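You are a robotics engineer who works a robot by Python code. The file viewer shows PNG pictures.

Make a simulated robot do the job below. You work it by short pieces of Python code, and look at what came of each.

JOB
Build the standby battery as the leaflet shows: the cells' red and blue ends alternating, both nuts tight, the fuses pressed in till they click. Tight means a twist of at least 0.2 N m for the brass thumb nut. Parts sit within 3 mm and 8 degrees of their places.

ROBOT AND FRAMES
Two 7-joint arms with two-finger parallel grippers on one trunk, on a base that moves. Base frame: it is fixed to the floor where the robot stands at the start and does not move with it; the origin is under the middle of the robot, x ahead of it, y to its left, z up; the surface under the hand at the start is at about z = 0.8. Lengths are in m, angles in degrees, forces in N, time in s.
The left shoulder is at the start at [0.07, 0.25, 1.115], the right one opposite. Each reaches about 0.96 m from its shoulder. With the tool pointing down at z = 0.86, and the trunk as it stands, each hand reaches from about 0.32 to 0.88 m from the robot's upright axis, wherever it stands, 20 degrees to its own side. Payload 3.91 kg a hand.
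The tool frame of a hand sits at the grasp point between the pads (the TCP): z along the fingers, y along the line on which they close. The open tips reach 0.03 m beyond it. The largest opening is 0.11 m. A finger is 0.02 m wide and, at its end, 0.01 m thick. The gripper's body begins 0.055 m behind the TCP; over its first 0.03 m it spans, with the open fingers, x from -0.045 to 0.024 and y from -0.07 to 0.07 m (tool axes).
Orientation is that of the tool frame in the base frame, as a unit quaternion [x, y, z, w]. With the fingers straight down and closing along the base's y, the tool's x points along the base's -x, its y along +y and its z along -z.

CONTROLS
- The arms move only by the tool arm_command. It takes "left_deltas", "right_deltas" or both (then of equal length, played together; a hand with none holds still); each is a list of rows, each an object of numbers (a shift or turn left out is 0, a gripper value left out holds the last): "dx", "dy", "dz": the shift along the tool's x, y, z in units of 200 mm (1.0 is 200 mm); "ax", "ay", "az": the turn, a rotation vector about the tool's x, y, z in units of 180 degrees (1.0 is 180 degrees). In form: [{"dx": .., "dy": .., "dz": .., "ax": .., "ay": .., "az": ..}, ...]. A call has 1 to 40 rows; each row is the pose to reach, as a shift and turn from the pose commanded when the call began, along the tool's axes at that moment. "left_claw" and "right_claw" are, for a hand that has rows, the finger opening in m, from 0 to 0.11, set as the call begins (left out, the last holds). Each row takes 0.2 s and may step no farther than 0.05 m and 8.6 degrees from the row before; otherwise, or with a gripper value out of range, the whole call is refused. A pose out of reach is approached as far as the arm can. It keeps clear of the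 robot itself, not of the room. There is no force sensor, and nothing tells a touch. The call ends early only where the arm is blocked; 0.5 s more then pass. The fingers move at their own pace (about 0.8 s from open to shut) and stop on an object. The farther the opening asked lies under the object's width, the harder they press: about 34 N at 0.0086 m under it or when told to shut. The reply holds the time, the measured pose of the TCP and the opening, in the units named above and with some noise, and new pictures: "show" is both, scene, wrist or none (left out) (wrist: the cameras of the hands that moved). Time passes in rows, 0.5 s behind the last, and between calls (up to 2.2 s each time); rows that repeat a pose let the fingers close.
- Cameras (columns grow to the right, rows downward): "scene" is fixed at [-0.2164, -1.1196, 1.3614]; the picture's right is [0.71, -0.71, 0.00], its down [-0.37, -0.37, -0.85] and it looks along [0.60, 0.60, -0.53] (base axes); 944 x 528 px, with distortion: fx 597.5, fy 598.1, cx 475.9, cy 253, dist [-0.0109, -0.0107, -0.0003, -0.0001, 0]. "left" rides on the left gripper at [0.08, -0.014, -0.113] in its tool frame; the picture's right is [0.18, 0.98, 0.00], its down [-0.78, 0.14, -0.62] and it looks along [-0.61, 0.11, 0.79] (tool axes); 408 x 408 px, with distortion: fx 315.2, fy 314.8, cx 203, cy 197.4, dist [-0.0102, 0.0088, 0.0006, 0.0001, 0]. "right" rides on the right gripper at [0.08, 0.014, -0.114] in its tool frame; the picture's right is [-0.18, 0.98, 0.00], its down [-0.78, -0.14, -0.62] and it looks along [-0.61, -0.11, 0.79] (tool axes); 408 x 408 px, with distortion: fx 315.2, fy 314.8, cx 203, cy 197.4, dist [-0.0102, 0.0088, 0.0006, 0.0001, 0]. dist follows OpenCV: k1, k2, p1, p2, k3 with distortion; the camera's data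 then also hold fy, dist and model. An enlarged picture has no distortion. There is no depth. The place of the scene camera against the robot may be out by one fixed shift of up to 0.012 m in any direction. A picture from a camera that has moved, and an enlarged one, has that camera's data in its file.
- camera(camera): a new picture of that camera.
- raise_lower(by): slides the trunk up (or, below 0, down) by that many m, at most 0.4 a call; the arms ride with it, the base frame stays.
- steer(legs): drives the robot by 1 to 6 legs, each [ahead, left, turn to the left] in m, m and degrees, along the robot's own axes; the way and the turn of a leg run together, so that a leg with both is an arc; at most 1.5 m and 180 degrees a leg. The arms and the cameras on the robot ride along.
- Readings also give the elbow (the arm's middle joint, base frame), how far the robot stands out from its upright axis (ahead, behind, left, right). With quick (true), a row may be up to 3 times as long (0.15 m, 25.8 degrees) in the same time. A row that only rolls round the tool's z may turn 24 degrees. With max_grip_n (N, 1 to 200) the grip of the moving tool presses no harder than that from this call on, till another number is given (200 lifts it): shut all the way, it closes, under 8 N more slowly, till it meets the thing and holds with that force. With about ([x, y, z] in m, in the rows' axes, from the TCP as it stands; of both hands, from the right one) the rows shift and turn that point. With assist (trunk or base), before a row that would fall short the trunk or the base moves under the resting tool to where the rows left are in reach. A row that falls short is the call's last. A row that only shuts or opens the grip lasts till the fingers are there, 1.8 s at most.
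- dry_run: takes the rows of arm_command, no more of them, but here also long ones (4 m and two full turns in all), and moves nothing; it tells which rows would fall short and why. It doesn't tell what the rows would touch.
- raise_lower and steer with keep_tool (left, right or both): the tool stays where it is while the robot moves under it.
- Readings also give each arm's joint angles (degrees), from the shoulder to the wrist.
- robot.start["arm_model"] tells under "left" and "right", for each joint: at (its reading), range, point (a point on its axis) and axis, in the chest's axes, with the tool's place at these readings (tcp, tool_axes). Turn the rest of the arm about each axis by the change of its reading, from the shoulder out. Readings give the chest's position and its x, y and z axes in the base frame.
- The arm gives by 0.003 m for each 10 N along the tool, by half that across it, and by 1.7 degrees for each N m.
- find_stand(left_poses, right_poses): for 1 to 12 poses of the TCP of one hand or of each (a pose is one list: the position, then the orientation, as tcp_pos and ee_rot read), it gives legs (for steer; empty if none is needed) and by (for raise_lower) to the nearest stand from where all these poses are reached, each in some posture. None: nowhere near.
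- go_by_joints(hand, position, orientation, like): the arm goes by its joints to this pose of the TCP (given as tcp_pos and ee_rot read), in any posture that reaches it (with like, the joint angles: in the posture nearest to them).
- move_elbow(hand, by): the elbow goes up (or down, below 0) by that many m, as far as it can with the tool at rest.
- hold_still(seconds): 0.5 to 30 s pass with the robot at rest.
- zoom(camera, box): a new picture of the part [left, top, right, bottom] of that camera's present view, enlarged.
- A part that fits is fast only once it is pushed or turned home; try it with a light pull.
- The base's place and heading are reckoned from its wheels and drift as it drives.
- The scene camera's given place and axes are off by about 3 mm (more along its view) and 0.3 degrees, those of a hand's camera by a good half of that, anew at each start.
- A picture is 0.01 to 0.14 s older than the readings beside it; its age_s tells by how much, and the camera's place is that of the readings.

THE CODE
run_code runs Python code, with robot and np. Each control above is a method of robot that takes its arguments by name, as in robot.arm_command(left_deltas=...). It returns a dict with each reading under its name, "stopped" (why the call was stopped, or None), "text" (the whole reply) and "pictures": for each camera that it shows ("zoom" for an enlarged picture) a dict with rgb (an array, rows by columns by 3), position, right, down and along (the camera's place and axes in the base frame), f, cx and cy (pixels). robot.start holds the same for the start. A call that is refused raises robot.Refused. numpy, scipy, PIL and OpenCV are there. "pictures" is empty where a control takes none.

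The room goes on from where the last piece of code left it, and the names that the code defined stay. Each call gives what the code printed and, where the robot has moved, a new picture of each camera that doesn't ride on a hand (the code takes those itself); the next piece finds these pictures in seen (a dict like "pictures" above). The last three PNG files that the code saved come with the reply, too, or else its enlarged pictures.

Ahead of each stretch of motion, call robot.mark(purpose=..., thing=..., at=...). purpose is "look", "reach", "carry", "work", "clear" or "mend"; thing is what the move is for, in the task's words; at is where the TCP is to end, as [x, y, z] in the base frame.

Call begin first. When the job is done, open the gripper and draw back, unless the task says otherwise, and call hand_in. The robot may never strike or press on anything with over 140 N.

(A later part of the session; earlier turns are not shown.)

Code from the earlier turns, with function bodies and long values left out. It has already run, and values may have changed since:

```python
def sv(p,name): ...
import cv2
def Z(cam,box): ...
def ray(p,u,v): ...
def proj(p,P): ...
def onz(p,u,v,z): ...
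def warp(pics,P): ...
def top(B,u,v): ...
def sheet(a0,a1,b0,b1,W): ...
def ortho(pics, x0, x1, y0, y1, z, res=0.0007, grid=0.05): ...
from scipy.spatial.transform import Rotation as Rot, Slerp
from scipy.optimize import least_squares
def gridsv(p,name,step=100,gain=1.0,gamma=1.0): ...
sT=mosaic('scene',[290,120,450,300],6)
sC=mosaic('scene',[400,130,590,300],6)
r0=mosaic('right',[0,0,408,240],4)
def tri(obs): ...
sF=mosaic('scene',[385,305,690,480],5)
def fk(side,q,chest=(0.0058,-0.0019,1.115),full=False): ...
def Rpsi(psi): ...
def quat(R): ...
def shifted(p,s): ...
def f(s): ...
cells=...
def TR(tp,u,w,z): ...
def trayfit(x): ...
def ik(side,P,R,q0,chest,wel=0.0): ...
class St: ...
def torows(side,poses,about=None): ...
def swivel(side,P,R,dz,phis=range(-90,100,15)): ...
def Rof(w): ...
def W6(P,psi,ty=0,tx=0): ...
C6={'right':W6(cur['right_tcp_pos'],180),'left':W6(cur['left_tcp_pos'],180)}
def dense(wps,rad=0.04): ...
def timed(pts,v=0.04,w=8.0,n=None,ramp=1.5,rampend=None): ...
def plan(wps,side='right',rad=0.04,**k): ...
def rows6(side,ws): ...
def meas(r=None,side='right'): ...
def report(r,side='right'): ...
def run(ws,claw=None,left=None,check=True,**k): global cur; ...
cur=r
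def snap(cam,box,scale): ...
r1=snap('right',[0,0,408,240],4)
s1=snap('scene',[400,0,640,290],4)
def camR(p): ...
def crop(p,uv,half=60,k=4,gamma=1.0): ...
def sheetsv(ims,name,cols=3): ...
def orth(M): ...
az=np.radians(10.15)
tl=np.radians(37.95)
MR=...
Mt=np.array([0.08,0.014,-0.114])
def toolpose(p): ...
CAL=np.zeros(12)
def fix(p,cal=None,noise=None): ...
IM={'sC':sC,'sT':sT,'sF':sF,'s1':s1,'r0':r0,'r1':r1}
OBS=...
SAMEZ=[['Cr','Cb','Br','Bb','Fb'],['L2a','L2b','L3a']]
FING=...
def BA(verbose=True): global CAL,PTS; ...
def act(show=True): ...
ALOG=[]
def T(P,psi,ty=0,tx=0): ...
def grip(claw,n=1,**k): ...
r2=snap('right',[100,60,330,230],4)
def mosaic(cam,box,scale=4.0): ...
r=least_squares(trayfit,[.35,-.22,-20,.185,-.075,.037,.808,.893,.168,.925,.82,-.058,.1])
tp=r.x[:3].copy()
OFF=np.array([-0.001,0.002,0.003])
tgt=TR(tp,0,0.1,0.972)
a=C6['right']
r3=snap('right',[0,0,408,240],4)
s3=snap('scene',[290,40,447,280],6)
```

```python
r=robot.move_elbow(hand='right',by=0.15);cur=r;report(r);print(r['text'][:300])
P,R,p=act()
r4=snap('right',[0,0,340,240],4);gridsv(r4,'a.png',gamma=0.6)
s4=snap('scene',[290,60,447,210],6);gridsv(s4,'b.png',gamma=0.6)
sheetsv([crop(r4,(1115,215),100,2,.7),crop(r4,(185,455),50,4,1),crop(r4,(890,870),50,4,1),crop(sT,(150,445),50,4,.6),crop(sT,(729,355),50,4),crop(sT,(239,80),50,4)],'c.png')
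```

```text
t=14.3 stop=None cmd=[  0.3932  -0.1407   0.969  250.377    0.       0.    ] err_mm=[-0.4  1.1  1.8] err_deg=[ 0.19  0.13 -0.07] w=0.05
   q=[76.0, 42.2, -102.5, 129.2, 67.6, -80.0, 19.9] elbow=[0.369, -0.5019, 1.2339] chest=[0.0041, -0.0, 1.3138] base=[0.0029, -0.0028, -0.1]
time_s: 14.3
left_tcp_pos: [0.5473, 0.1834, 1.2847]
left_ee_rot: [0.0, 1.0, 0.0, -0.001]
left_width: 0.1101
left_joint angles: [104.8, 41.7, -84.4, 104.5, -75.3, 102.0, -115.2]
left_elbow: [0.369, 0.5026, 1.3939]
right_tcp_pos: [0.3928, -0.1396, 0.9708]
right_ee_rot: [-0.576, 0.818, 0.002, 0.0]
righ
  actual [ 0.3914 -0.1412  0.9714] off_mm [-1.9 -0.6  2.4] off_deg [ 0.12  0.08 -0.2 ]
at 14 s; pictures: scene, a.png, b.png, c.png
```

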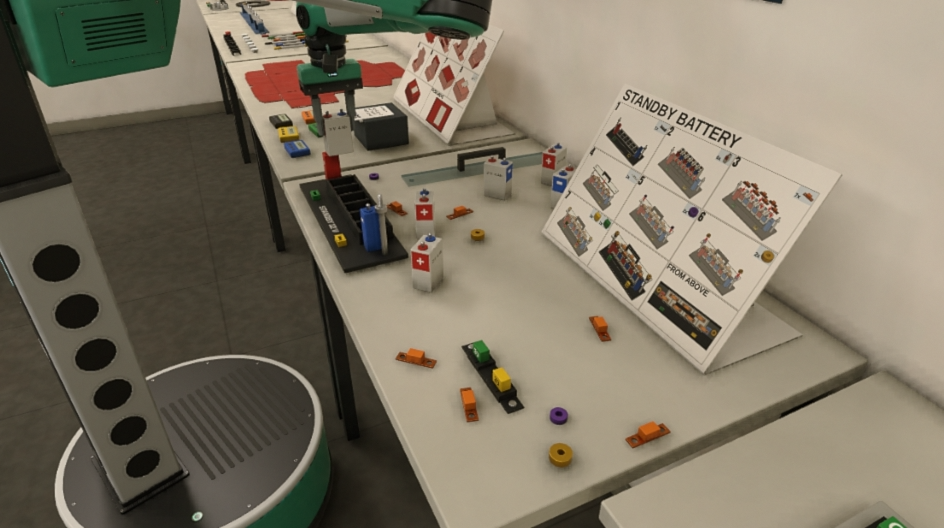

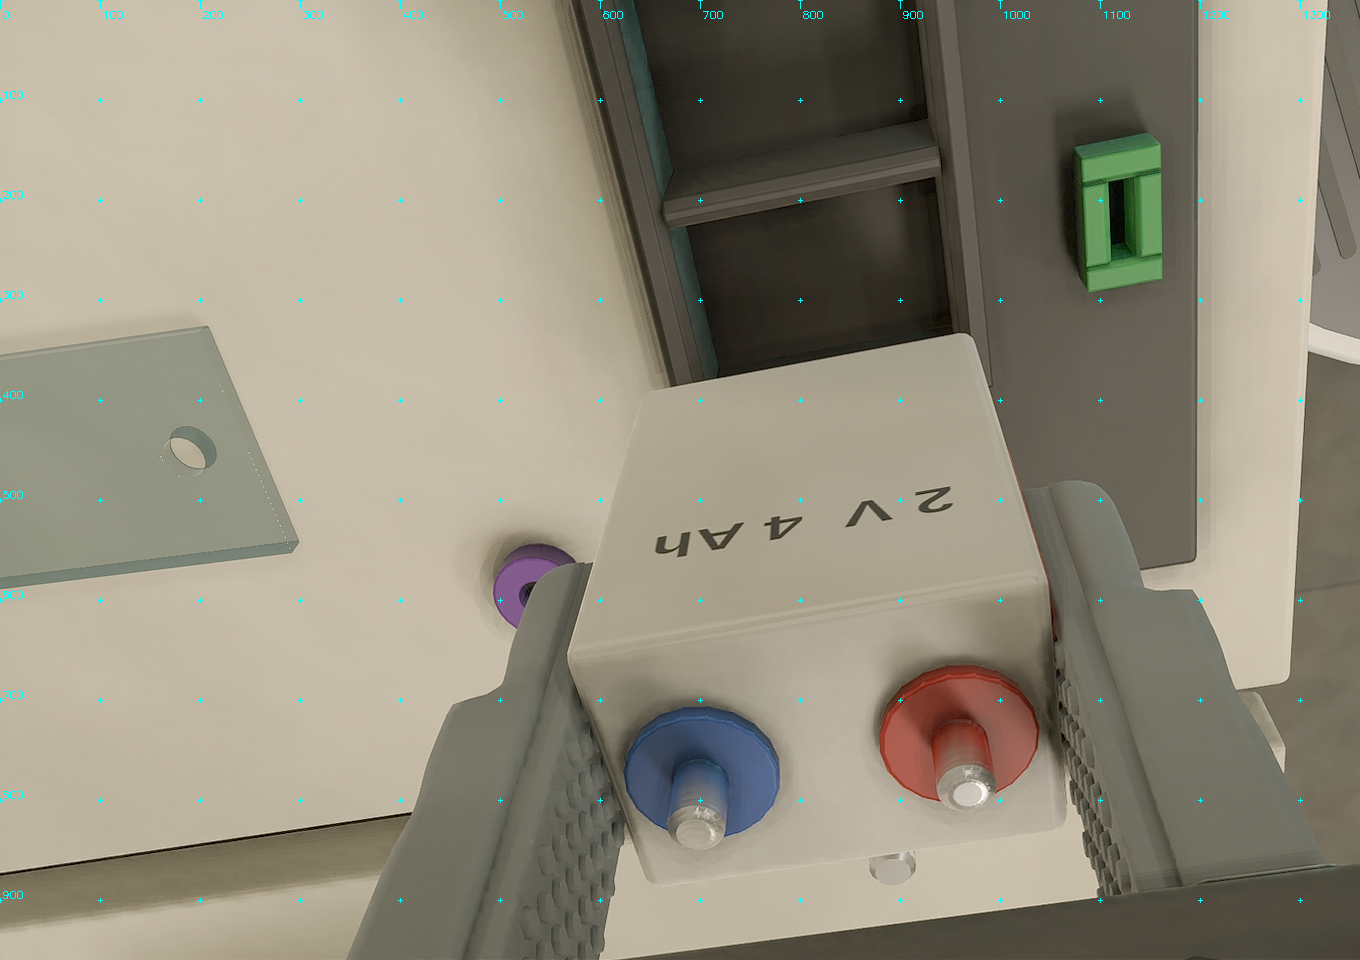

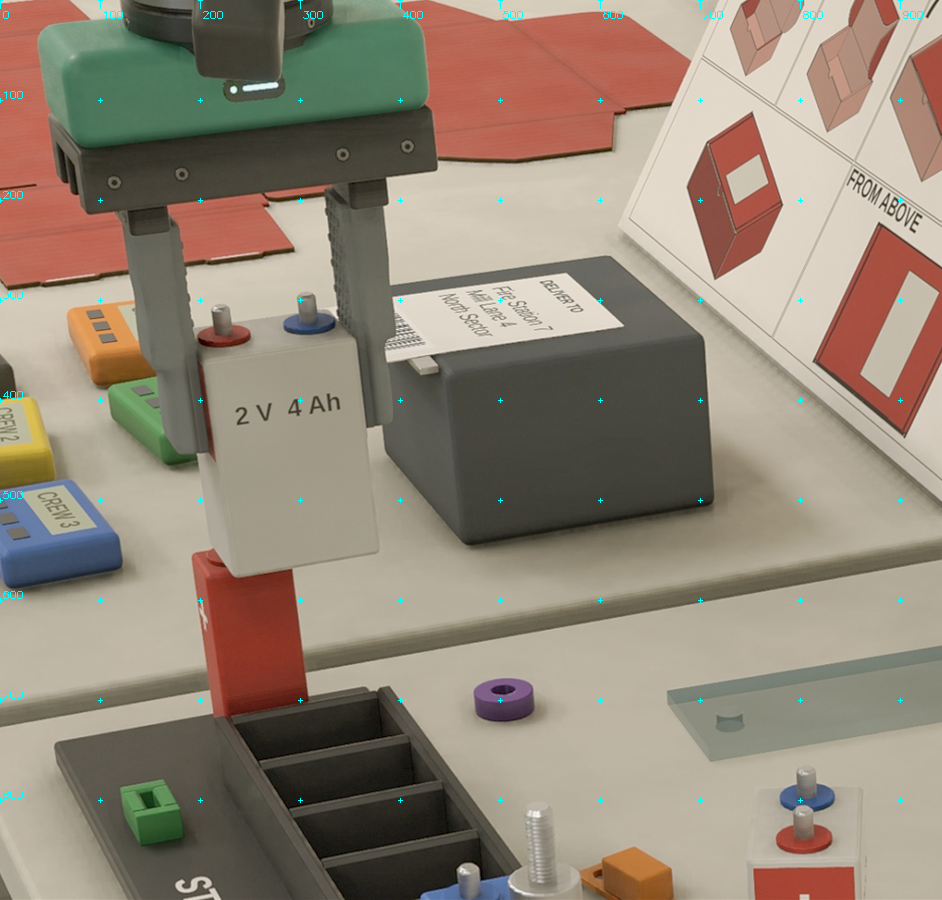

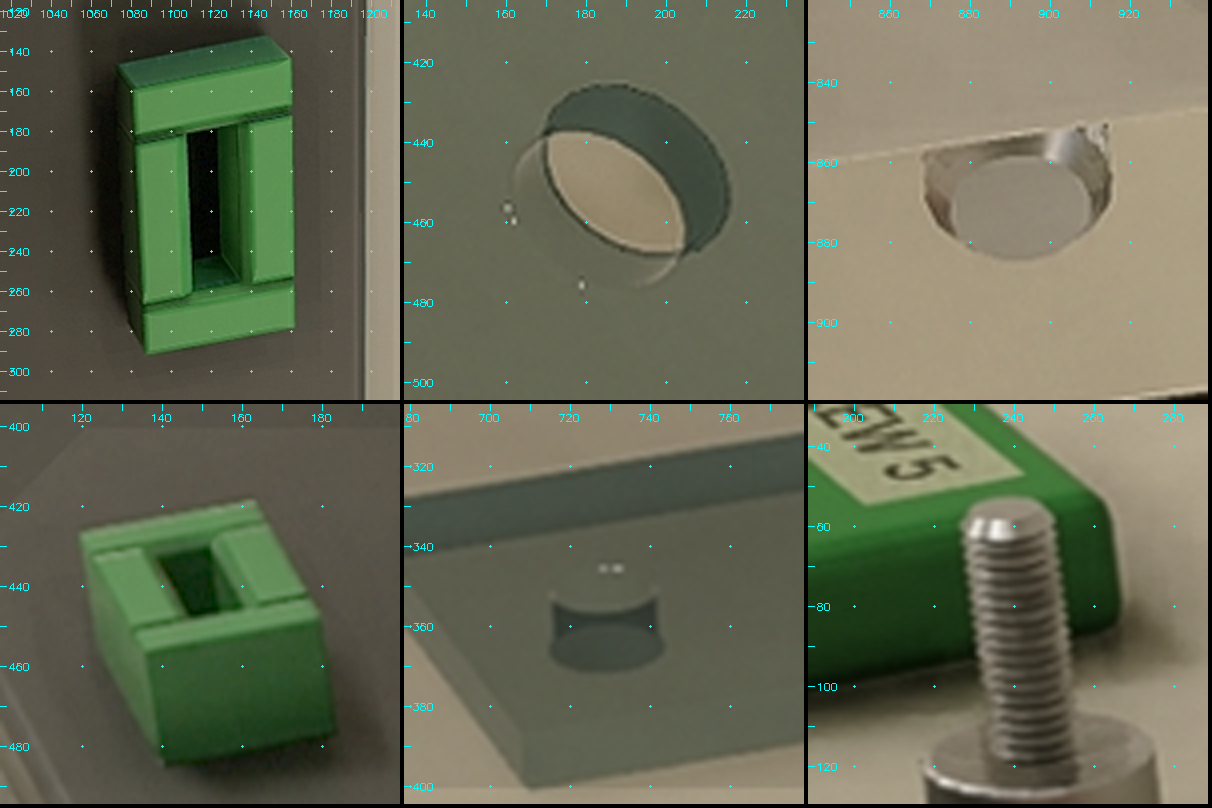

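```python
IM.update(r4=r4,s4=s4)
OBS.update({'postL':{'r4':(892.5,871.5),'sT':(238.5,56.5)},'gs':{'r4':(1122.5,218),'sT':(149.3,436.3)},'cht':{'r4':(183.5,456.5),'sT':(728.5,351)},'chb':{'r4':(193,447),'sT':(729,365)},
'hr':{'r4':(967,792),'s4':(221,307)},'hb':{'r4':(696,833),'s4':(307,295)}})
SAMEZ.append(['hr','hb'])
import inspect
def BA(verbose=True,sp=0.0008,sr=0.08):
    global CAL,PTS
    hs=[k for k in IM if IM[k].get('cam')=='right'];names=list(OBS)
    X0=[tri([(fix(IM[i]),*uv) for i,uv in OBS[n].items()])[0] for n in names]
    x0=np.r_[CAL,0.01,0.001,0.03,np.zeros(6*len(hs)),np.ravel(X0)]
    def f(x,det=False):
        cal=x[:12];fx,fo,fz=x[12:15];nz=x[15:15+6*len(hs)].reshape(-1,6);X=dict(zip(names,x[15+6*len(hs):].reshape(-1,3)))
        cams={k:fix(IM[k],cal,nz[hs.index(k)] if k in hs else None) for k in IM};out=[];D={}
        for n in names:
            for i,uv in OBS[n].items(): e=proj(cams[i],X[n])-uv;out.append(e);D[n,i]=e
        for i,h,uv,(sx,sy) in FING:
            h=h or i;c=cams[h];e=proj(cams[i],c['P']+c['R']@[sx*fx,sy*(IM[h]['width']/2+fo),fz])-uv;out.append(e/1.5);D['f',i,sx,sy]=e
        for g in SAMEZ:
            z=np.array([X[n][2] for n in g]);out.append((z-z.mean())/0.0002)
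        out+=[cal[:3]/0.0018,cal[3:6]/np.radians(0.2),cal[6:9]/0.007,cal[9:]/np.radians(0.3),[(fx-0.01)/0.0005,(fo-0.001)/0.001,(fz-0.03)/0.0007],(nz/np.r_[[sp]*3,[np.radians(sr)]*3]).ravel()]
        return (D,X,nz) if det else np.concatenate(out)
    r=least_squares(f,x0,x_scale=0.001,loss='soft_l1',f_scale=2.0,max_nfev=30);D,PTS,nz=f(r.x,True);CAL=r.x[:12].copy()
    for k,n in zip(hs,nz): IM[k]['noise']=n
    sd=np.sqrt(np.diag(np.linalg.inv(r.jac.T@r.jac)))
    print('hand dt',CAL[:3]*1000,sd[:3]*1000,'dr',np.degrees(CAL[3:6]),np.degrees(sd[3:6]));print('scene dt',CAL[6:9]*1000,sd[6:9]*1000,'dr',np.degrees(CAL[9:]),'finger',r.x[12:15],'cost',r.cost)
    for k,n in zip(hs,nz): print(k,np.round(n[:3]*1000,2),np.round(np.degrees(n[3:]),3),'off',np.round((fix(IM[k])['P']-IM[k]['c6'][:3])*1000,1) if 'c6' in IM[k] else '')
    for n in names:
        if verbose or max(np.abs(D[n,i]).max() for i in OBS[n])>1.5: print(n,PTS[n],{i:np.round(D[n,i],1).tolist() for i in OBS[n]})
BA()
sTs=fix(sT)
r=least_squares(trayfit,[.35,-.22,-20,.185,-.075,.037,.808,.893,.168,.925,.82,-.058,.1]);print(r.x);tp=r.x[:3].copy()
def UW(P,t=None):
    t=tp if t is None else t;a=np.radians(t[2]);d=np.asarray(P)[...,:2]-t[:2]
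    return np.stack([d[...,0]*np.cos(a)+d[...,1]*np.sin(a),-d[...,0]*np.sin(a)+d[...,1]*np.cos(a),np.asarray(P)[...,2]],-1)
for n in ('postL','gs','hr','hb'): print(n,UW(PTS[n]))
c=fix(r4);print('TCP',UW(c['P']),[c['R'].T@(PTS[n]-c['P']) for n in('hr','hb')])
def orthoT(p,u0,u1,w0,w1,z,res=0.0002,grid=0.01,gamma=0.7):
    us=np.arange(u1,u0,-res);ws=np.arange(w1,w0,-res);Wg,Ug=np.meshgrid(ws,us);a=np.radians(tp[2])
    P=np.stack([tp[0]+Ug*np.cos(a)-Wg*np.sin(a),tp[1]+Ug*np.sin(a)+Wg*np.cos(a),np.full_like(Ug,z)],-1)
    im=((warp([fix(p)],P)/255.)**gamma*255).astype(np.uint8).copy()
    for x in np.arange(np.ceil(u0/grid)*grid,u1,grid):
        r=int(round((u1-x)/res)); im[r:r+1,::5]=(0,255,255); cv2.putText(im,f'{x*1000:.0f}',(2,r-2),0,0.4,(255,255,0),1)
    for y in np.arange(np.ceil(w0/grid)*grid,w1,grid):
        c=int(round((w1-y)/res)); im[::5,c:c+1]=(0,255,255); cv2.putText(im,f'{y*1000:.0f}',(c+2,12),0,0.4,(255,255,0),1)
    return im
print([UW(tri([(fix(r4),*a),(fix(sT),*b)])[0]) for a,b in [((665,218),(409,377)),((941,168),(263,404))]])
sheetsv([orthoT(r4,-0.04,0.04,0.03,0.13,0.838,gamma=0.5),orthoT(sT,-0.04,0.04,0.03,0.13,0.838,gamma=0.5)],'a.png',2)
```

```text
hand dt [-1.6023 -0.753   0.5352] [0.4668 0.3568 0.8928] dr [0.1612 0.1558 0.3069] [0.0973 0.1204 0.0928]
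scene dt [ 0.0382 -8.2284 -3.3136] [2.9364 2.1627 2.1389] dr [-0.0437 -0.1694 -0.1687] finger [0.0096 0.0009 0.0299] cost 12.629751201841888
r0 [-0.62  0.18 -0.71] [-0.022  0.049  0.032] off 
r1 [ 0.64 -0.22  0.31] [-0.014 -0.038 -0.039] off [-0.3  2.1  2.8]
r2 [-0. -0. -0.] [-0.  0. -0.] off [-1.3  2.   3.4]
r4 [-0.02  0.13  0.41] [0.012 0.009 0.005] off [-1.9 -0.4  2.8]
Cr [ 0.4189 -0.5683  0.8844] {'sC': [0.1, 0.8], 'r0': [0.4, -0.2], 'r1': [-0.1, 0.1]}
Cb [ 0.4408 -0.5859  0.8843] {'sC': [0.6, -0.3], 'r0': [0.2, -0.1], 'r1': [0.2, -0.2]}
Br [ 0.4027 -0.3843  0.8844] {'sC': [-0.7, 0.1], 'r0': [-0.2, 0.3]}
Bb [ 0.4216 -0.3641  0.8843] {'sC': [-0.3, -0.9], 'r0': [-0.4, -0.1]}
Fb [ 0.6686 -0.4916  0.8843] {'sC': [-0.1, -0.3], 'r0': [-0.2, -0.0]}
nut [ 0.4638 -0.4597  0.8137] {'sC': [0.4, -0.0], 'r0': [0.2, -0.6], 'r1': [-0.2, 0.2]}
L2a [ 0.4871 -0.3649  0.8025] {'sC': [0.2, 0.2], 'r0': [0.2, -0.1]}
L2b [ 0.5265 -0.3715  0.8025] {'sC': [0.2, 0.2], 'r0': [0.2, -0.0]}
leaf [ 0.5602 -0.5322  0.8048] {'sC': [-0.7, 0.1], 'r0': [0.1, 0.1], 'r1': [-0.5, -0.0]}
leaf2 [ 0.5603 -0.542   0.8105] {'sC': [0.3, -0.1], 'r0': [0.1, -0.3], 'r1': [0.0, 0.1]}
L3a [ 0.3918 -0.7888  0.8025] {'sF': [-0.4, -0.0], 'r0': [-0.3, 0.4]}
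postL [ 0.4121 -0.0817  0.9259] {'r4': [0.2, 0.0], 'sT': [0.5, 0.0]}
gs [ 0.3322 -0.1262  0.8241] {'r4': [0.2, 0.1], 'sT': [0.4, 0.1]}
cht [ 0.5385 -0.1818  0.8069] {'r4': [-0.1, 0.1], 'sT': [-0.2, 0.1]}
chb [ 0.5385 -0.1817  0.8013] {'r4': [-0.0, 0.0], 'sT': [-0.0, 0.0]}
hr [ 0.3785 -0.1352  0.985 ] {'r4': [-0.1, -0.0], 's4': [-0.4, 0.1]}
hb [ 0.4051 -0.1444  0.9849] {'r4': [-0.0, -0.0], 's4': [-0.1, -0.1]}
[  0.3593  -0.2335 -19.6225   0.1866  -0.077    0.0359   0.8077   0.8942   0.1666   0.9222   0.8198  -0.0604   0.0997]
postL [-0.0012  0.1608  0.9259]
gs [-0.0616  0.092   0.8241]
hr [-0.0149  0.0991  0.985 ]
hb [0.0132 0.0993 0.9849]
TCP [-0.0009  0.0978  0.9718] [array([-0.0012,  0.0141, -0.0131]), array([-0.0016, -0.0141, -0.0132])]
[array([0.0239, 0.0727, 0.8372]), array([-0.0267,  0.0736,  0.837 ])]
at 14 s; pictures: a.png
```

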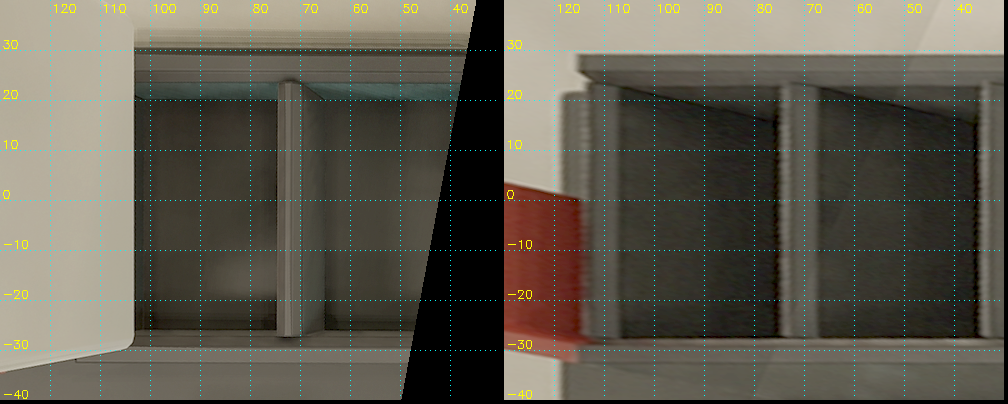

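```python
c4=fix(r4);sTs=fix(sT)
print('c1',UW(tri([(c4,1195,561),(sTs,55,383)])[0]))
def trayfit(x):
    t=x[:3];L,uf,ub,zp,zs,wp,zt,zg,ug,wg,ws_,zb=x[3:]
    M=[(sTs,(55,383),TR(t,uf,L,zp)),(sTs,(329,899),TR(t,uf,-L,zp)),(sTs,(710,805),TR(t,ub,-L,zp)),(sTs,(329,918),TR(t,uf,-L,zb)),(sTs,(710,827),TR(t,ub,-L,zb)),
       (sTs,(228,170),TR(t,-.014,ws_,zs)),(sTs,(468,507),TR(t,-.014,-ws_,zs)),(sTs,(238.5,56.5),TR(t,0,wp,zt)),(sTs,(538,448),TR(t,0,-wp,zt)),
       (sTs,(149.3,436.3),TR(t,ug,wg,zg)),(sTs,(301,703),TR(t,ug,-wg,zg)),(c4,(892.5,871.5),TR(t,0,wp,zt)),(c4,(1122.5,218),TR(t,ug,wg,zg)),(c4,(1195,561),TR(t,uf,L,zp))]
    return np.concatenate([(proj(c,P)-uv)*(0.3 if i in(0,1,2,3,4,13) else 1) for i,(c,uv,P) in enumerate(M)])
r=least_squares(trayfit,[.35,-.22,-20,.185,-.075,.037,.808,.893,.168,.925,.82,-.058,.1,.14,.8]);print(r.x,np.round(r.fun,1));tp=r.x[:3].copy()
print('divider',UW(onz(c4,np.array([665,941.]),np.array([218,168.]),0.838)))
print('studs',UW(PTS['hr']),UW(PTS['hb']))
print('foot',UW(onz(c4,np.array([650,965.]),np.array([390,333.]),0.9012)))
print('top far',UW(onz(c4,np.array([660,1055.]),np.array([884,826.]),0.9752)),'near',UW(onz(c4,np.array([590,1030.]),np.array([652,577.]),0.9752)))
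c1_=fix(r1);print(onz(c1_,np.array([680,905.]),np.array([218,177.]),0.8003)@np.array([np.cos(np.radians(231.2)),np.sin(np.radians(231.2)),0])-(PTS['Cr']+PTS['Cb'])/2@np.array([np.cos(np.radians(231.2)),np.sin(np.radians(231.2)),0]))
print('tool tilt',np.degrees(Rot.from_matrix(c4['R']@Rpsi(tp[2]+270).T).as_rotvec()))
```

```text
c1 [-0.0781  0.177   0.8112]
[  0.3553  -0.2398 -19.7219   0.1846  -0.0765   0.0361   0.8108   0.8975   0.1679   0.9259   0.8242  -0.06     0.0991   0.1391   0.8039] [ 0.   0.1 -0.8 -0.4 -0.2  0.4  0.   0.1  0.2 -0.2  0.9 -0.5 -0.2  0.3  0.1  0.   0.9 -0.4  0.6 -0.1 -0.7  0.1  0.9 -0.3 -0.1  0.1 -0.6  0.2]
divider [[ 0.0251  0.0798  0.838 ]
 [-0.0258  0.0807  0.838 ]]
studs [-0.0135  0.1062  0.985 ] [0.0147 0.1065 0.9849]
foot [[ 0.0237  0.089   0.9012]
 [-0.0231  0.0892  0.9012]]
top far [[ 0.0233  0.1211  0.9752]
 [-0.0228  0.1207  0.9752]] near [[ 0.0222  0.089   0.9752]
 [-0.0225  0.0886  0.9752]]
[0.0172 0.0168]
tool tilt [ 0.1338  0.0849 -0.0993]
at 14 s; pictures: none, as the robot has not moved
```

```python
def dUW(du,dw,dz): return TR([0,0,tp[2]],du,dw,dz)
def rel(du=0,dw=0,dz=0,dpsi=0,base=None):
    b=C6['right'] if base is None else base;return b+np.r_[dUW(du,dw,dz),dpsi,0,0]
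run(plan([rel(-0.0006,-0.0061,-0.02),rel(-0.0006,-0.0061,-0.058)],v=0.02))
P,R,p=act()
r5=snap('right',[110,0,320,100],4);gridsv(r5,'a.png',gamma=0.5)
s5=snap('scene',[290,125,447,212],6);gridsv(s5,'b.png',gamma=0.6)
```

```text
t=15.8 stop=None cmd=[  0.3906  -0.1462   0.911  250.377    0.       0.    ] err_mm=[-3.2 -0.4  3.9] err_deg=[0.19 0.13 0.09] w=0.05
   q=[70.9, 41.8, -106.3, 125.3, 60.6, -75.6, 19.0] elbow=[0.3636, -0.5048, 1.2049] chest=[0.0053, -0.0003, 1.3146] base=[0.0029, -0.0028, -0.1]
  actual [ 0.3871 -0.1445  0.9154] off_mm [-3.5  1.7  4.4] off_deg [ 0.25 -0.01 -0.11]
at 16 s; pictures: scene, a.png, b.png
```

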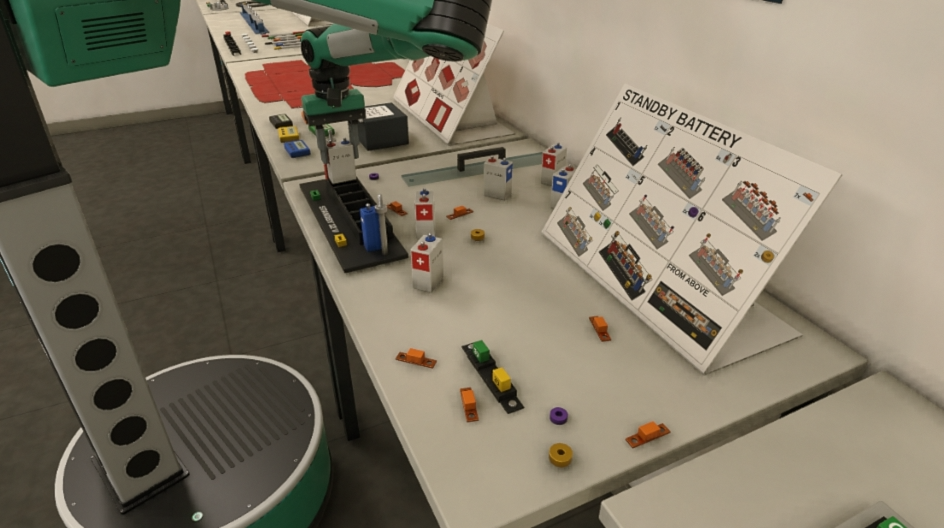

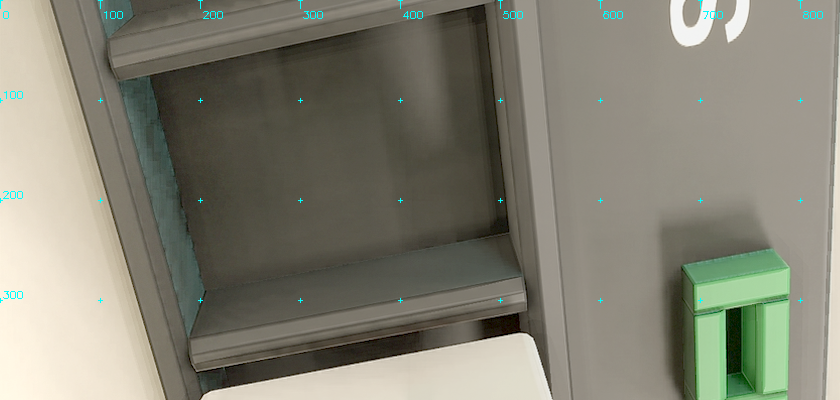

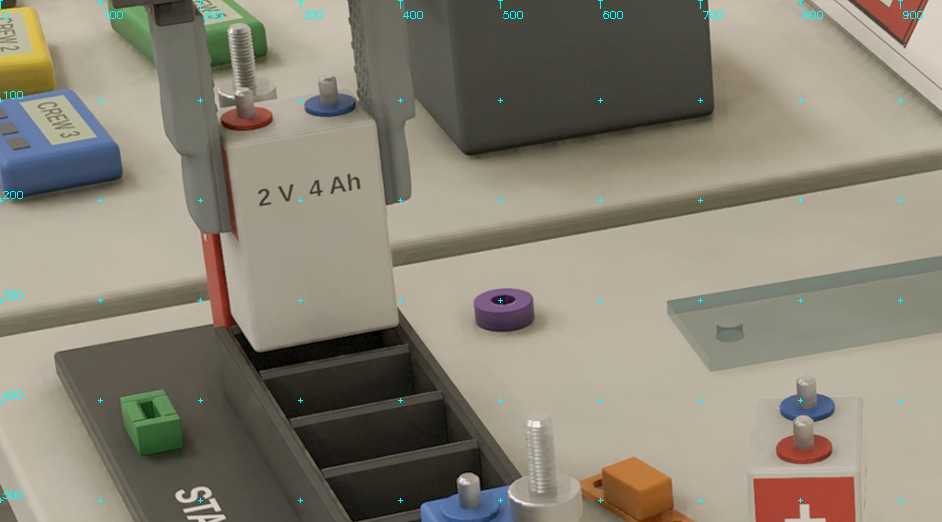

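```python
def locate(ph,wobs,ps=None,tobs=(),sp=0.001):
    def f(n):
        c=fix(ph,noise=n);out=[n[:3]/sp,n[3:]/np.radians(0.08)]
        for X,uv in wobs: out.append((proj(c,X)-uv)/1.5)
        for X,uv in tobs: out.append((proj(fix(ps),c['P']+c['R']@X)-uv)/0.8)
        return np.concatenate(out)
    r=least_squares(f,np.zeros(6),x_scale=0.001);ph['noise']=r.x;c=fix(ph)
    print('noise',np.round(r.x[:3]*1000,1),'res',np.round(r.fun[6:],1),'off',np.round((c['P']-ph['c6'][:3])*1000,1));return c
hr=np.array([-0.0012,0.0141,-0.0131]);hb=np.array([-0.0016,-0.0141,-0.0132])
sheetsv([crop(r5,(195,350),40,4,.5),crop(r5,(520,295),40,4,.5),crop(r4,(668,215),40,4,.5),crop(r4,(938,165),40,4,.5),crop(s5,(245,100),40,4),crop(s5,(328,90),40,4),crop(s4,(221,320),40,4),crop(s4,(307,305),40,4)],'a.png',4)
c=locate(r5,[(TR(tp,.0251,.0798,.838),(191,355)),(TR(tp,-.0258,.0807,.838),(525,292))],s5,[(hr,(245,91)),(hb,(328,78))])
print(UW(c['P']+c['R']@hr),UW(c['P']+c['R']@hb),'foot',UW(c['P']+c['R']@[-0.0014,0,0.0711]))
```

```text
noise [ 1.3 -1.3 -0.3] res [-0.2 -1.7  2.   1.8 -2.1  0.4 -0.4 -0.4] off [-2.2  0.4  4.1]
[-0.0146  0.1007  0.9282] [0.0136 0.1011 0.9283] foot [-0.0008  0.1013  0.844 ]
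at 16 s; pictures: a.png
```

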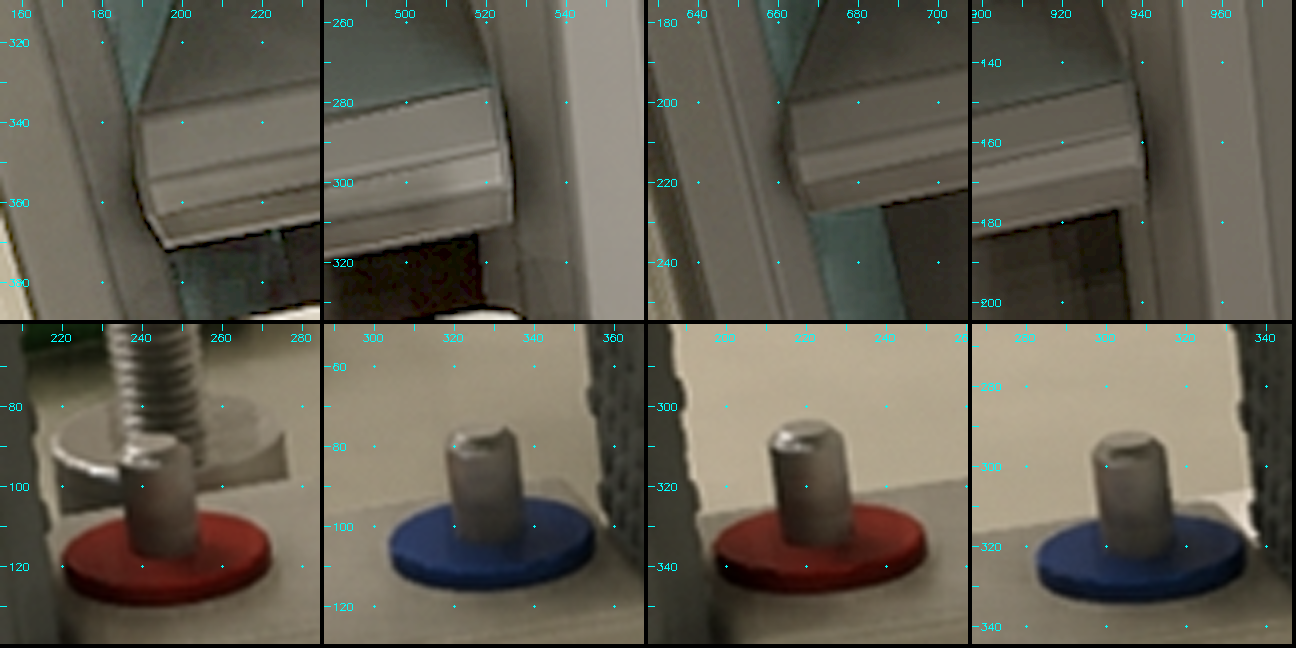

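```python
run(plan([rel(0.0005,-0.0015,-0.004),rel(0.0005,-0.0015,-0.0345)],v=0.009,rad=0.003))
P,R,p=act()
s6=snap('scene',[290,125,447,212],6);gridsv(s6,'b.png',gamma=0.6)
r6=snap('right',[130,80,300,230],3);gridsv(r6,'a.png',gamma=0.5)
```

```text
t=17.3 stop=None cmd=[  0.3906  -0.1478   0.8765 250.377    0.       0.    ] err_mm=[-3.9  1.6  8.8] err_deg=[ 0.41  0.01 -0.33] w=0.05
   q=[67.8, 41.1, -107.4, 122.1, 57.4, -73.1, 18.3] elbow=[0.3588, -0.4985, 1.1887] chest=[0.005, 0.0013, 1.3152] base=[0.0029, -0.0028, -0.1]
  actual [ 0.3892 -0.1441  0.8853] off_mm [-1.4  3.7  8.8] off_deg [ 0.36  0.12 -0.25]
at 17 s; pictures: scene, b.png, a.png
```

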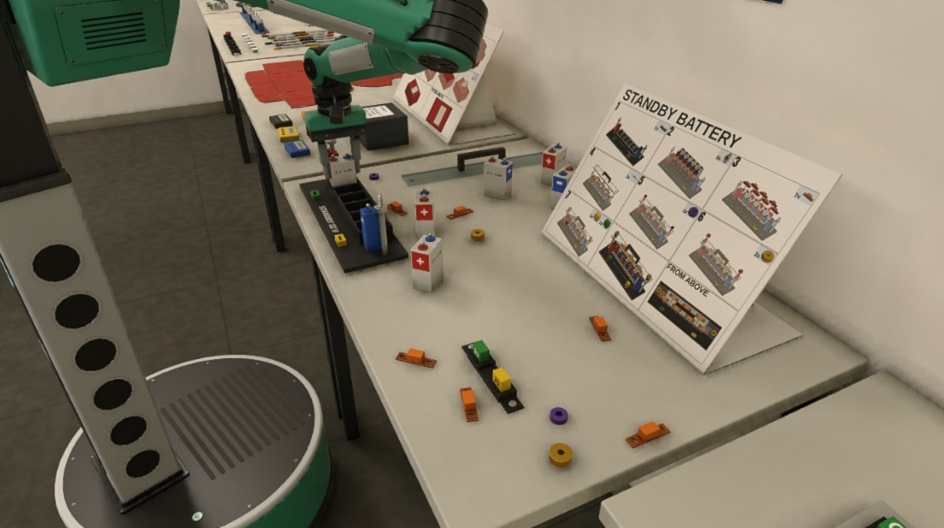

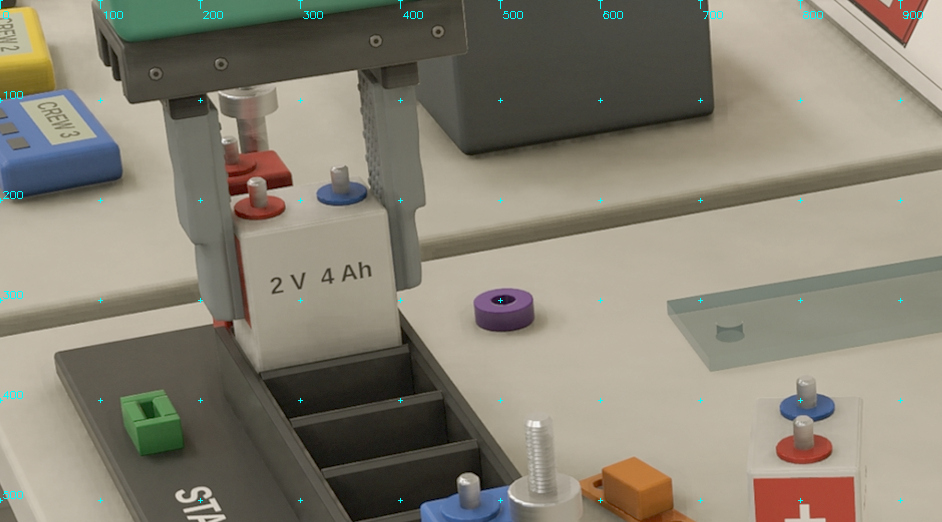

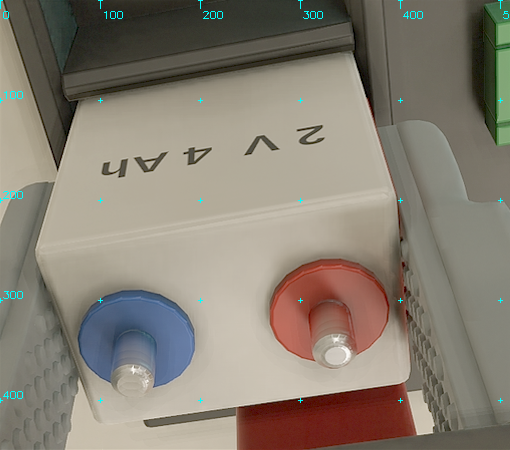

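```python
def shift_between(pa,pb,P,half=40):
    ua=proj(fix(pa),P);ub=proj(fix(pb),P)
    A=cv2.getRectSubPix(cv2.cvtColor(pa['rgb'],cv2.COLOR_RGB2GRAY),(2*half,2*half),tuple(map(float,ua))).astype(np.float32)
    B=cv2.getRectSubPix(cv2.cvtColor(pb['rgb'],cv2.COLOR_RGB2GRAY),(2*half,2*half),tuple(map(float,ub))).astype(np.float32)
    M=np.eye(2,3,dtype=np.float32)
    try: cc,M=cv2.findTransformECC(A,B,M,cv2.MOTION_TRANSLATION,(3,50,1e-4),None,3)
    except Exception as e: return None
    return np.round(M[:,2],2),round(cc,2)
print(shift_between(sT,s6,TR(tp,0,-.168,.918),25),shift_between(sT,s6,TR(tp,-.06,.1,.82),35))
cs=fix(s6)
for uv,u in (((257,180),-.014),((339,168),.014)):
    for z in (0.897,0.898,0.899): print(z,UW(onz(cs,*uv,z)))
sCs=fix(sC);CELL={}
for k,(a,b) in cells.items():
    A_=onz(sCs,*a,0.8843);B_=onz(sCs,*b,0.8843)
    if k=='B':A_,B_=PTS['Br'],PTS['Bb']
    d=B_-A_;CELL[k]=((A_+B_)/2,np.degrees(np.arctan2(d[1],d[0])));print(k,CELL[k])
robot.mark(purpose='clear',thing='first cell',at=list(TR(tp,0,0.1,0.96)))
run([rel(0,0,0.004)],claw=0.074,check=False)
P,R,p=act()
psiB=CELL['B'][1]+90
robot.mark(purpose='reach',thing='second cell',at=[*CELL['B'][0][:2],0.871])
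OFF=np.array([-0.002,0.001,0.003])
a=C6['right']
run(plan([rel(0,0,0.085),T([*CELL['B'][0][:2],0.965],psiB),T([*CELL['B'][0][:2],0.935],psiB)],rad=[0.025,0.025]))
P,R,p=act()
r7=snap('right',[100,10,330,180],4);gridsv(r7,'a.png')
s7=snap('scene',[290,125,447,212],6);gridsv(s7,'b.png',gamma=0.6)
```

```text
(array([0.06, 0.5 ], dtype=float32), 0.55) (array([-0.4,  0.5], dtype=float32), 0.98)
0.897 [-0.0139  0.101   0.897 ]
0.898 [-0.0144  0.0985  0.898 ]
0.899 [-0.0149  0.0961  0.899 ]
0.897 [0.0135 0.0996 0.897 ]
0.898 [0.0129 0.0972 0.898 ]
0.899 [0.0124 0.0947 0.899 ]
A (array([ 0.3061, -0.502 ,  0.8843]), np.float64(23.82615447814384))
B (array([ 0.4122, -0.3742,  0.8843]), np.float64(46.90325339167392))
C (array([ 0.43  , -0.5768,  0.8843]), np.float64(-40.40750232420958))
D (array([ 0.6238, -0.3609,  0.8843]), np.float64(-72.5026428500726))
E (array([ 0.7596, -0.4001,  0.8843]), np.float64(9.79370998676766))
F (array([ 0.6826, -0.4893,  0.8843]), np.float64(-170.14182460713636))
t=18.0 stop=None cmd=[  0.3906  -0.1478   0.8805 250.377    0.       0.    ] err_mm=[-3.1  0.2  2.7] err_deg=[-0.12 -0.23 -0.17] w=0.0738
   q=[67.8, 41.1, -107.6, 122.3, 56.9, -73.5, 18.7] elbow=[0.3584, -0.4987, 1.1901] chest=[0.0048, 0.0015, 1.3131] base=[0.0029, -0.0029, -0.1]
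  actual [ 0.3867 -0.146   0.8835] off_mm [-3.8  1.7  3. ] off_deg [ 0.07 -0.19 -0.33]
t=22.0 stop=None cmd=[  0.4142  -0.3752   0.932  136.9033   0.       0.    ] err_mm=[-2.9  2.7  3.3] err_deg=[-0.04 -0.11  0.03] w=0.0738
   q=[65.1, 75.3, -94.8, 122.8, 67.8, -69.5, 95.0] elbow=[0.1773, -0.6302, 1.2616] chest=[0.0049, -0.0012, 1.3157] base=[0.0029, -0.0028, -0.1]
  actual [ 0.412  -0.373   0.9362] off_mm [-2.2  2.2  4.2] off_deg [ 0.01 -0.2  -0.2 ]
at 22 s; pictures: scene, a.png, b.png
```

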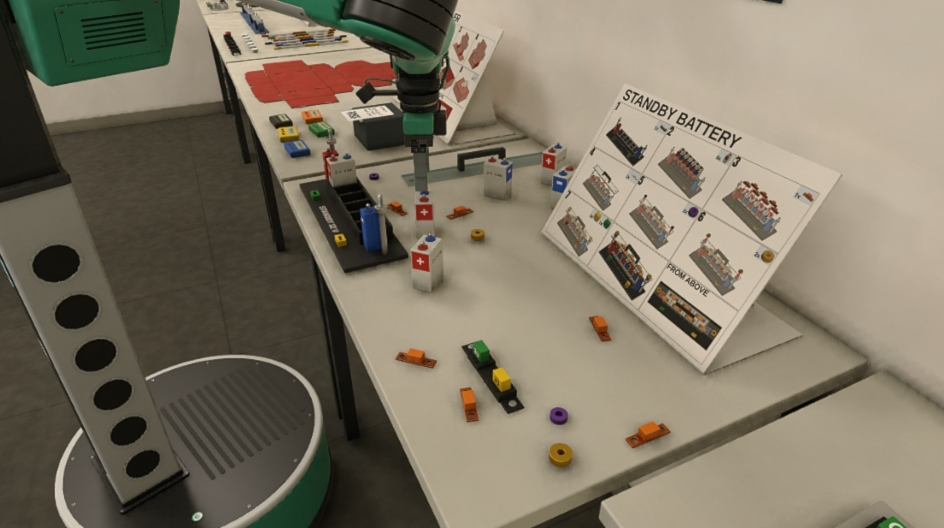

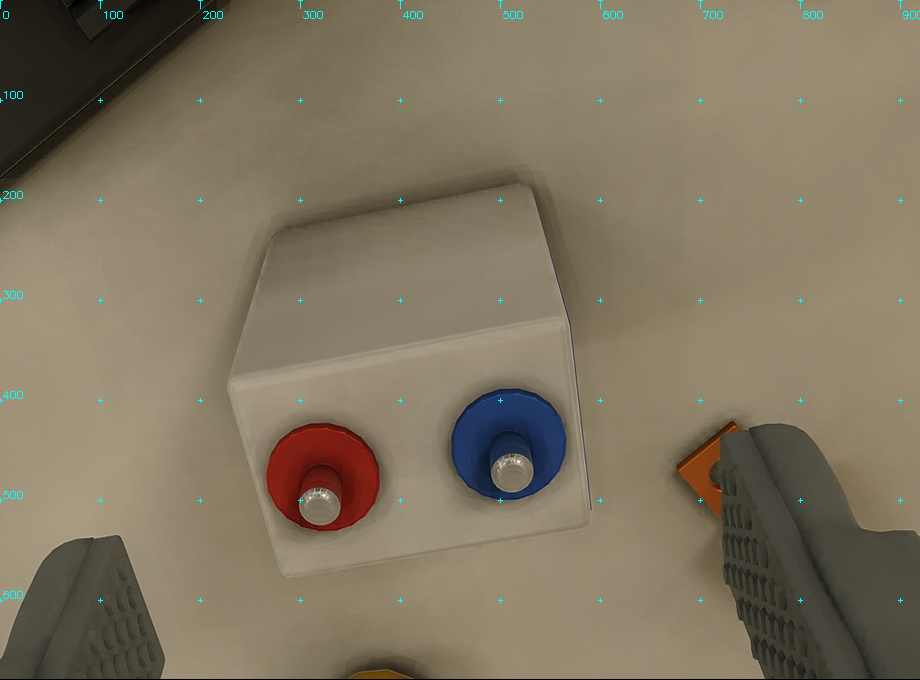

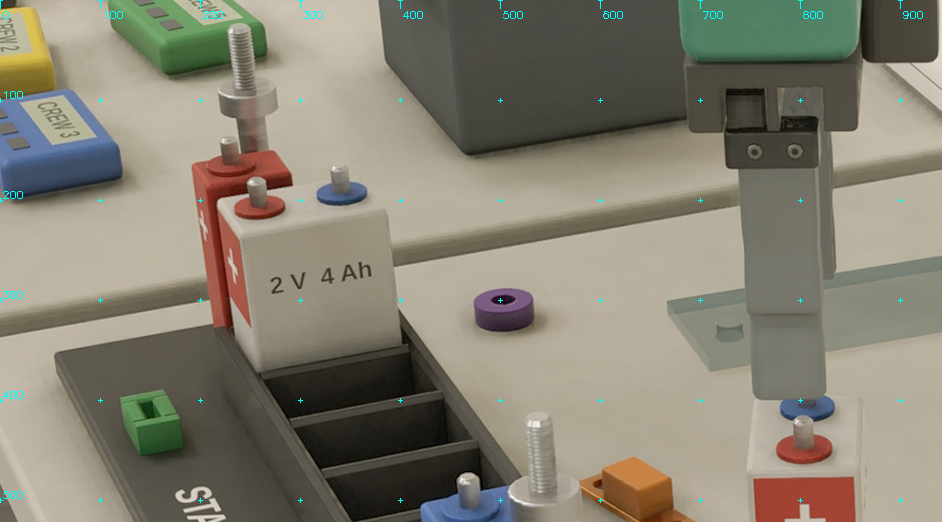

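```python
def cmask(p,col):
    im=cv2.GaussianBlur(p['rgb'],(0,0),0.7).astype(np.float32)+4;R,G,B=im[...,0],im[...,1],im[...,2]
    if col=='red': return (R-np.maximum(G,B))/R-0.33
    if col=='blue': return (B-R)/(B+R)-0.02
    if col=='purple': return (B-G)/(B+G)-0.03
    if col=='green': return (G-R)/(G+R)-0.12
    if col in('brass','yellow'): return np.minimum((G-B)/G-0.45,(G/R-0.55))
    if col=='orange': return np.minimum((R-B)/R-0.55,0.7-G/R)
def blob(p,col,uv,rad):
    s=cmask(p,col);h,w=s.shape;x0,y0=max(int(uv[0]-rad),0),max(int(uv[1]-rad),0)
    sub=s[y0:int(uv[1]+rad),x0:int(uv[0]+rad)];k=3
    m=(cv2.resize(sub,None,fx=k,fy=k,interpolation=cv2.INTER_LINEAR)>0).astype(np.uint8)
    m=cv2.morphologyEx(m,cv2.MORPH_OPEN,np.ones((5,5),np.uint8))
    n,lab,st,ce=cv2.connectedComponentsWithStats(m)
    c0=(np.array(uv)-[x0,y0])*k
    i=1+np.argmax(st[1:,4]/(1+(np.linalg.norm(ce[1:]-c0,axis=1)/(0.3*rad*k))**4))
    cs,_=cv2.findContours((lab==i).astype(np.uint8),cv2.RETR_EXTERNAL,cv2.CHAIN_APPROX_NONE)
    return (np.vstack([c[:,0] for c in cs])+0.5)/k-0.5+[x0,y0]
TH=np.radians(np.arange(0,360,10));DIRS=np.stack([np.cos(TH),np.sin(TH)],1)
def supp(pts): return (pts@DIRS.T).max(0)
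def ring(r,z,n=48):
    t=np.linspace(0,2*np.pi,n,endpoint=False);return np.stack([r*np.cos(t),r*np.sin(t),np.full(n,z)],1)
def cyl(r,z0,z1): return np.vstack([ring(r,z0),ring(r,z1)])
# calibrate the disc (relative to the stud top) on pictures with known studs
r1['noise']=IM['r1']['noise']
sets=[(r1,'red','Cr'),(r1,'blue','Cb'),(r4,'red','hr'),(r4,'blue','hb'),(s4,'blue','hb'),(sC,'blue','Cb'),(sC,'blue','Bb'),(r0,'blue','Bb')]
B_=[]
for p,col,n in sets:
    c=fix(p);X=PTS[n]+[0,0,-0.01];rad=0.012*c['f']/np.linalg.norm(X-c['position'])
    B_.append((c,PTS[n],supp(blob(p,col,proj(c,X),rad))))
r=least_squares(lambda x:np.concatenate([supp(proj(c,X+cyl(*x)))-s for c,X,s in B_]),[0.008,-0.012,-0.010],loss='cauchy',x_scale=0.001)
DISC=r.x;print(DISC,np.round([np.median(np.abs(a)) for a in r.fun.reshape(len(B_),-1)],2))
def fitcell(cams,X0,az0,zfix=None,sp=None):
    """X = midpoint of the stud tops, az = red->blue; cams fixed pictures"""
    S=[]
    def mod(x):
        d=np.array([np.cos(np.radians(x[3])),np.sin(np.radians(x[3])),0])*0.014;return {'red':x[:3]-d,'blue':x[:3]+d}
    x0=np.r_[X0,az0]
    for c,cols in cams:
        for col in cols:
            X=mod(x0)[col]+[0,0,-0.01];rad=0.0125*c['f']/np.linalg.norm(X-c['position']);S.append((c,col,supp(blob(c,col,proj(c,X),rad))))
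    def f(x):
        m=mod(x);return np.concatenate([supp(proj(c,m[col]+cyl(*DISC)))-s for c,col,s in S]+[[0 if zfix is None else (x[2]-zfix)/0.00005]])
    r=least_squares(f,x0,x_scale=[.001,.001,.001,1],loss='soft_l1');r=least_squares(f,r.x,x_scale=[.001,.001,.001,1],loss='cauchy')
    print('  cell',r.x,'res',np.round([np.median(np.abs(a)) for a in r.fun[:-1].reshape(len(S),-1)],2));return r.x
c=fix(r7);x=fitcell([(c,['red','blue'])],*CELL['B']);x=fitcell([(c,['red','blue'])],*CELL['B'],zfix=0.8843)
print(c['R'].T@(x[:3]-c['P']),c['P'])
x1=fitcell([(fix(s7),['blue'])],TR(tp,0,.1,.897),tp[2]);print(UW(x1[:3]))
```

```text
[ 0.0085 -0.01   -0.0089] [0.27 0.32 0.67 1.36 0.98 1.23 1.09 0.82]
  cell [ 0.412  -0.375   0.8852 46.9938] res [0.22 0.19]
  cell [ 0.412  -0.3751  0.8851 46.993 ] res [0.25 0.25]
[-0.0013 -0.0016  0.051 ] [ 0.412  -0.373   0.9362]
  cell [  0.3909  -0.1415   0.8956 -18.9154] res [0.28]
[0.0004 0.1045 0.8956]
at 22 s; pictures: none, as the robot has not moved
```

```python
def toolmove(d,dpsi=0,base=None):
    b=C6['right'] if base is None else base;return b+np.r_[Rof(b)@np.asarray(d),dpsi,0,0]
def match(pa,uva,pb,uvb=None,half=35,search=45):
    uvb=uva if uvb is None else uvb
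    g=lambda p:np.log(cv2.GaussianBlur(cv2.cvtColor(p['rgb'],cv2.COLOR_RGB2GRAY),(0,0),1).astype(np.float32)+10)
    def hp(a): return a-cv2.GaussianBlur(a,(0,0),8)
    A=cv2.getRectSubPix(hp(g(pa)),(2*half+1,)*2,tuple(map(float,uva)));B=cv2.getRectSubPix(hp(g(pb)),(2*(half+search)+1,)*2,tuple(map(float,uvb)))
    M=cv2.matchTemplate(B,A,cv2.TM_CCOEFF_NORMED);M=cv2.resize(M,None,fx=4,fy=4,interpolation=cv2.INTER_CUBIC);_,mx,_,l=cv2.minMaxLoc(M)
    return np.array(uvb)+(np.array(l)+0.5)/4-0.5-search,mx
def pick_cell(c,x,name,slot,via=(),lift=0.066):
    d=c['R'].T@(x[:3]-c['P']);az=np.degrees(np.arctan2(c['R'][1,0],c['R'][0,0]));dpsi=(x[3]+90-az+90)%180-90
    print('corr',d,dpsi)
    run(plan([toolmove([d[0],d[1],0.02],dpsi),toolmove([d[0],d[1],d[2]+0.0131],dpsi)],v=0.022,rad=0.01));act()
    grip(0.0)
    assert 0.048<cur['right_width']<0.052
    w=0.14-0.04*slot;robot.mark(purpose='carry',thing=name,at=list(TR(tp,0,w,0.884)))
    a=C6['right'];ps=tp[2]+270
    wps=[a+[0,0,lift,0,0,0]]+list(via)+[T(TR(tp,0,w,0.871+lift),ps),T(TR(tp,0,w,0.915),ps)]
    run(plan(wps,rad=[0.03]+[0.05]*len(via)+[0.012],rampend=2.5))
def rimcheck(slot,az):
    w=0.14-0.04*slot
    act();p=snap('right',[110,0,320,230],4);s=snap('scene',[290,120+slot*5,447,207+slot*5],6)
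    c=fix(p);x=fitcell([(c,['red','blue'])],c['P']+[0,0,0.013],az);h=c['R'].T@(x[:3]-c['P']);print('in hand',h)
    xs=fitcell([(fix(s),['blue'])],x[:3],x[3]);d=np.array([np.cos(np.radians(xs[3])),np.sin(np.radians(xs[3])),0])*0.014
    uvs=proj(fix(s),xs[:3]+d);d=np.array([np.cos(np.radians(x[3])),np.sin(np.radians(x[3])),0])*0.014;hb_=c['R'].T@(x[:3]+d-c['P'])
    wob=[]
    for uv,u in(((193,359),0.0251),((523,296),-0.0258)):
        m,sc=match(r5,uv,p,half=28);print('  match',m,round(sc,2));wob.append((TR(tp,u,w-0.02,0.838),m))
    c=locate(p,wob,s,[(hb_,uvs)])
    top=UW(c['P']+c['R']@h);print('stud mid',top,'yaw err',(x[3]-tp[2]+90)%180-90)
    ft=UW(onz(c,np.array([210,520.]),np.array([390,333.]),top[2]-0.0843));print('ref foot',ft)
    im=p['rgb'].copy()
    for _,m in wob: cv2.drawMarker(im,tuple(int(round(v)) for v in m),(0,255,0),cv2.MARKER_CROSS,9,1)
    for u in(-0.022,0,0.022): cv2.drawMarker(im,tuple(int(round(v)) for v in proj(c,c['P']+c['R']@h+dUW(u,-0.017,-0.0843))),(255,0,0),cv2.MARKER_CROSS,9,1)
    sheetsv([((im/255.)**0.6*255).astype(np.uint8)[::1,::1][:640],((s['rgb'][:,:620]/255.)**0.6*255).astype(np.uint8)],'a.png',2)
    return top,p,s
OFF=np.array([-0.0022,0.0009,0.004])
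pick_cell(c,x,'second cell',2,via=[T(TR(tp,0.03,0.0,0.937),tp[2]+262)])
top,r8,s8=rimcheck(2,tp[2]+180)
```

```text
corr [-0.0013 -0.0016  0.051 ] 0.28545460180197324
t=23.5 stop=None cmd=[  0.414   -0.3773   0.8679 137.1887   0.       0.    ] err_mm=[-3.2 -0.4  4.9] err_deg=[ 0.06 -0.15  0.25] w=0.0738
   q=[62.1, 71.7, -100.0, 116.8, 63.2, -62.4, 95.2] elbow=[0.1966, -0.6223, 1.2462] chest=[0.0044, -0.0003, 1.3136] base=[0.0029, -0.0028, -0.1]
  actual [ 0.412  -0.3775  0.8736] off_mm [-2.  -0.2  5.7] off_deg [ 0.04 -0.04  0.05]
t=24.5 stop=None cmd=[  0.414   -0.3773   0.8679 137.1887   0.       0.    ] err_mm=[-3.2 -0.7  4.9] err_deg=[0.15 0.06 0.36] w=0.0499
   q=[62.1, 71.7, -99.9, 116.7, 63.4, -62.5, 95.0] elbow=[0.1993, -0.6256, 1.2449] chest=[0.0046, -0.0002, 1.3136] base=[0.0029, -0.0028, -0.1]
t=28.6 stop=None cmd=[  0.3778  -0.1842   0.911  250.2781   0.       0.    ] err_mm=[-0.7 -0.2  1.2] err_deg=[ 0.16 -0.03 -0.07] w=0.0499
   q=[69.4, 48.3, -106.3, 128.0, 58.6, -74.7, 15.7] elbow=[0.3296, -0.5376, 1.2105] chest=[0.0048, -0.0007, 1.3145] base=[0.0029, -0.0028, -0.1]
  actual [ 0.376  -0.1826  0.9128] off_mm [-1.8  1.5  1.8] off_deg [ 0.09  0.05 -0.15]
  cell [  0.3755  -0.1837   0.9259 159.6808] res [0.59 0.65]
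in hand [ 0.0011  0.0001 -0.0131]
  cell [  0.383   -0.173    0.9202 160.338 ] res [0.43]
  match [198.625 344.625] 0.37
  match [534.625 291.875] 0.69
noise [ 0.5 -0.1 -0.5] res [-1.7  4.4  2.4 -3.4 -1.2 -1.1] off [-1.3  1.4  1.3]
stud mid [0.0006 0.0596 0.9254] yaw err -0.5973324841836529
ref foot [[ 0.024   0.045   0.8411]
 [-0.0223  0.045   0.8411]]
at 29 s; pictures: scene, a.png
```

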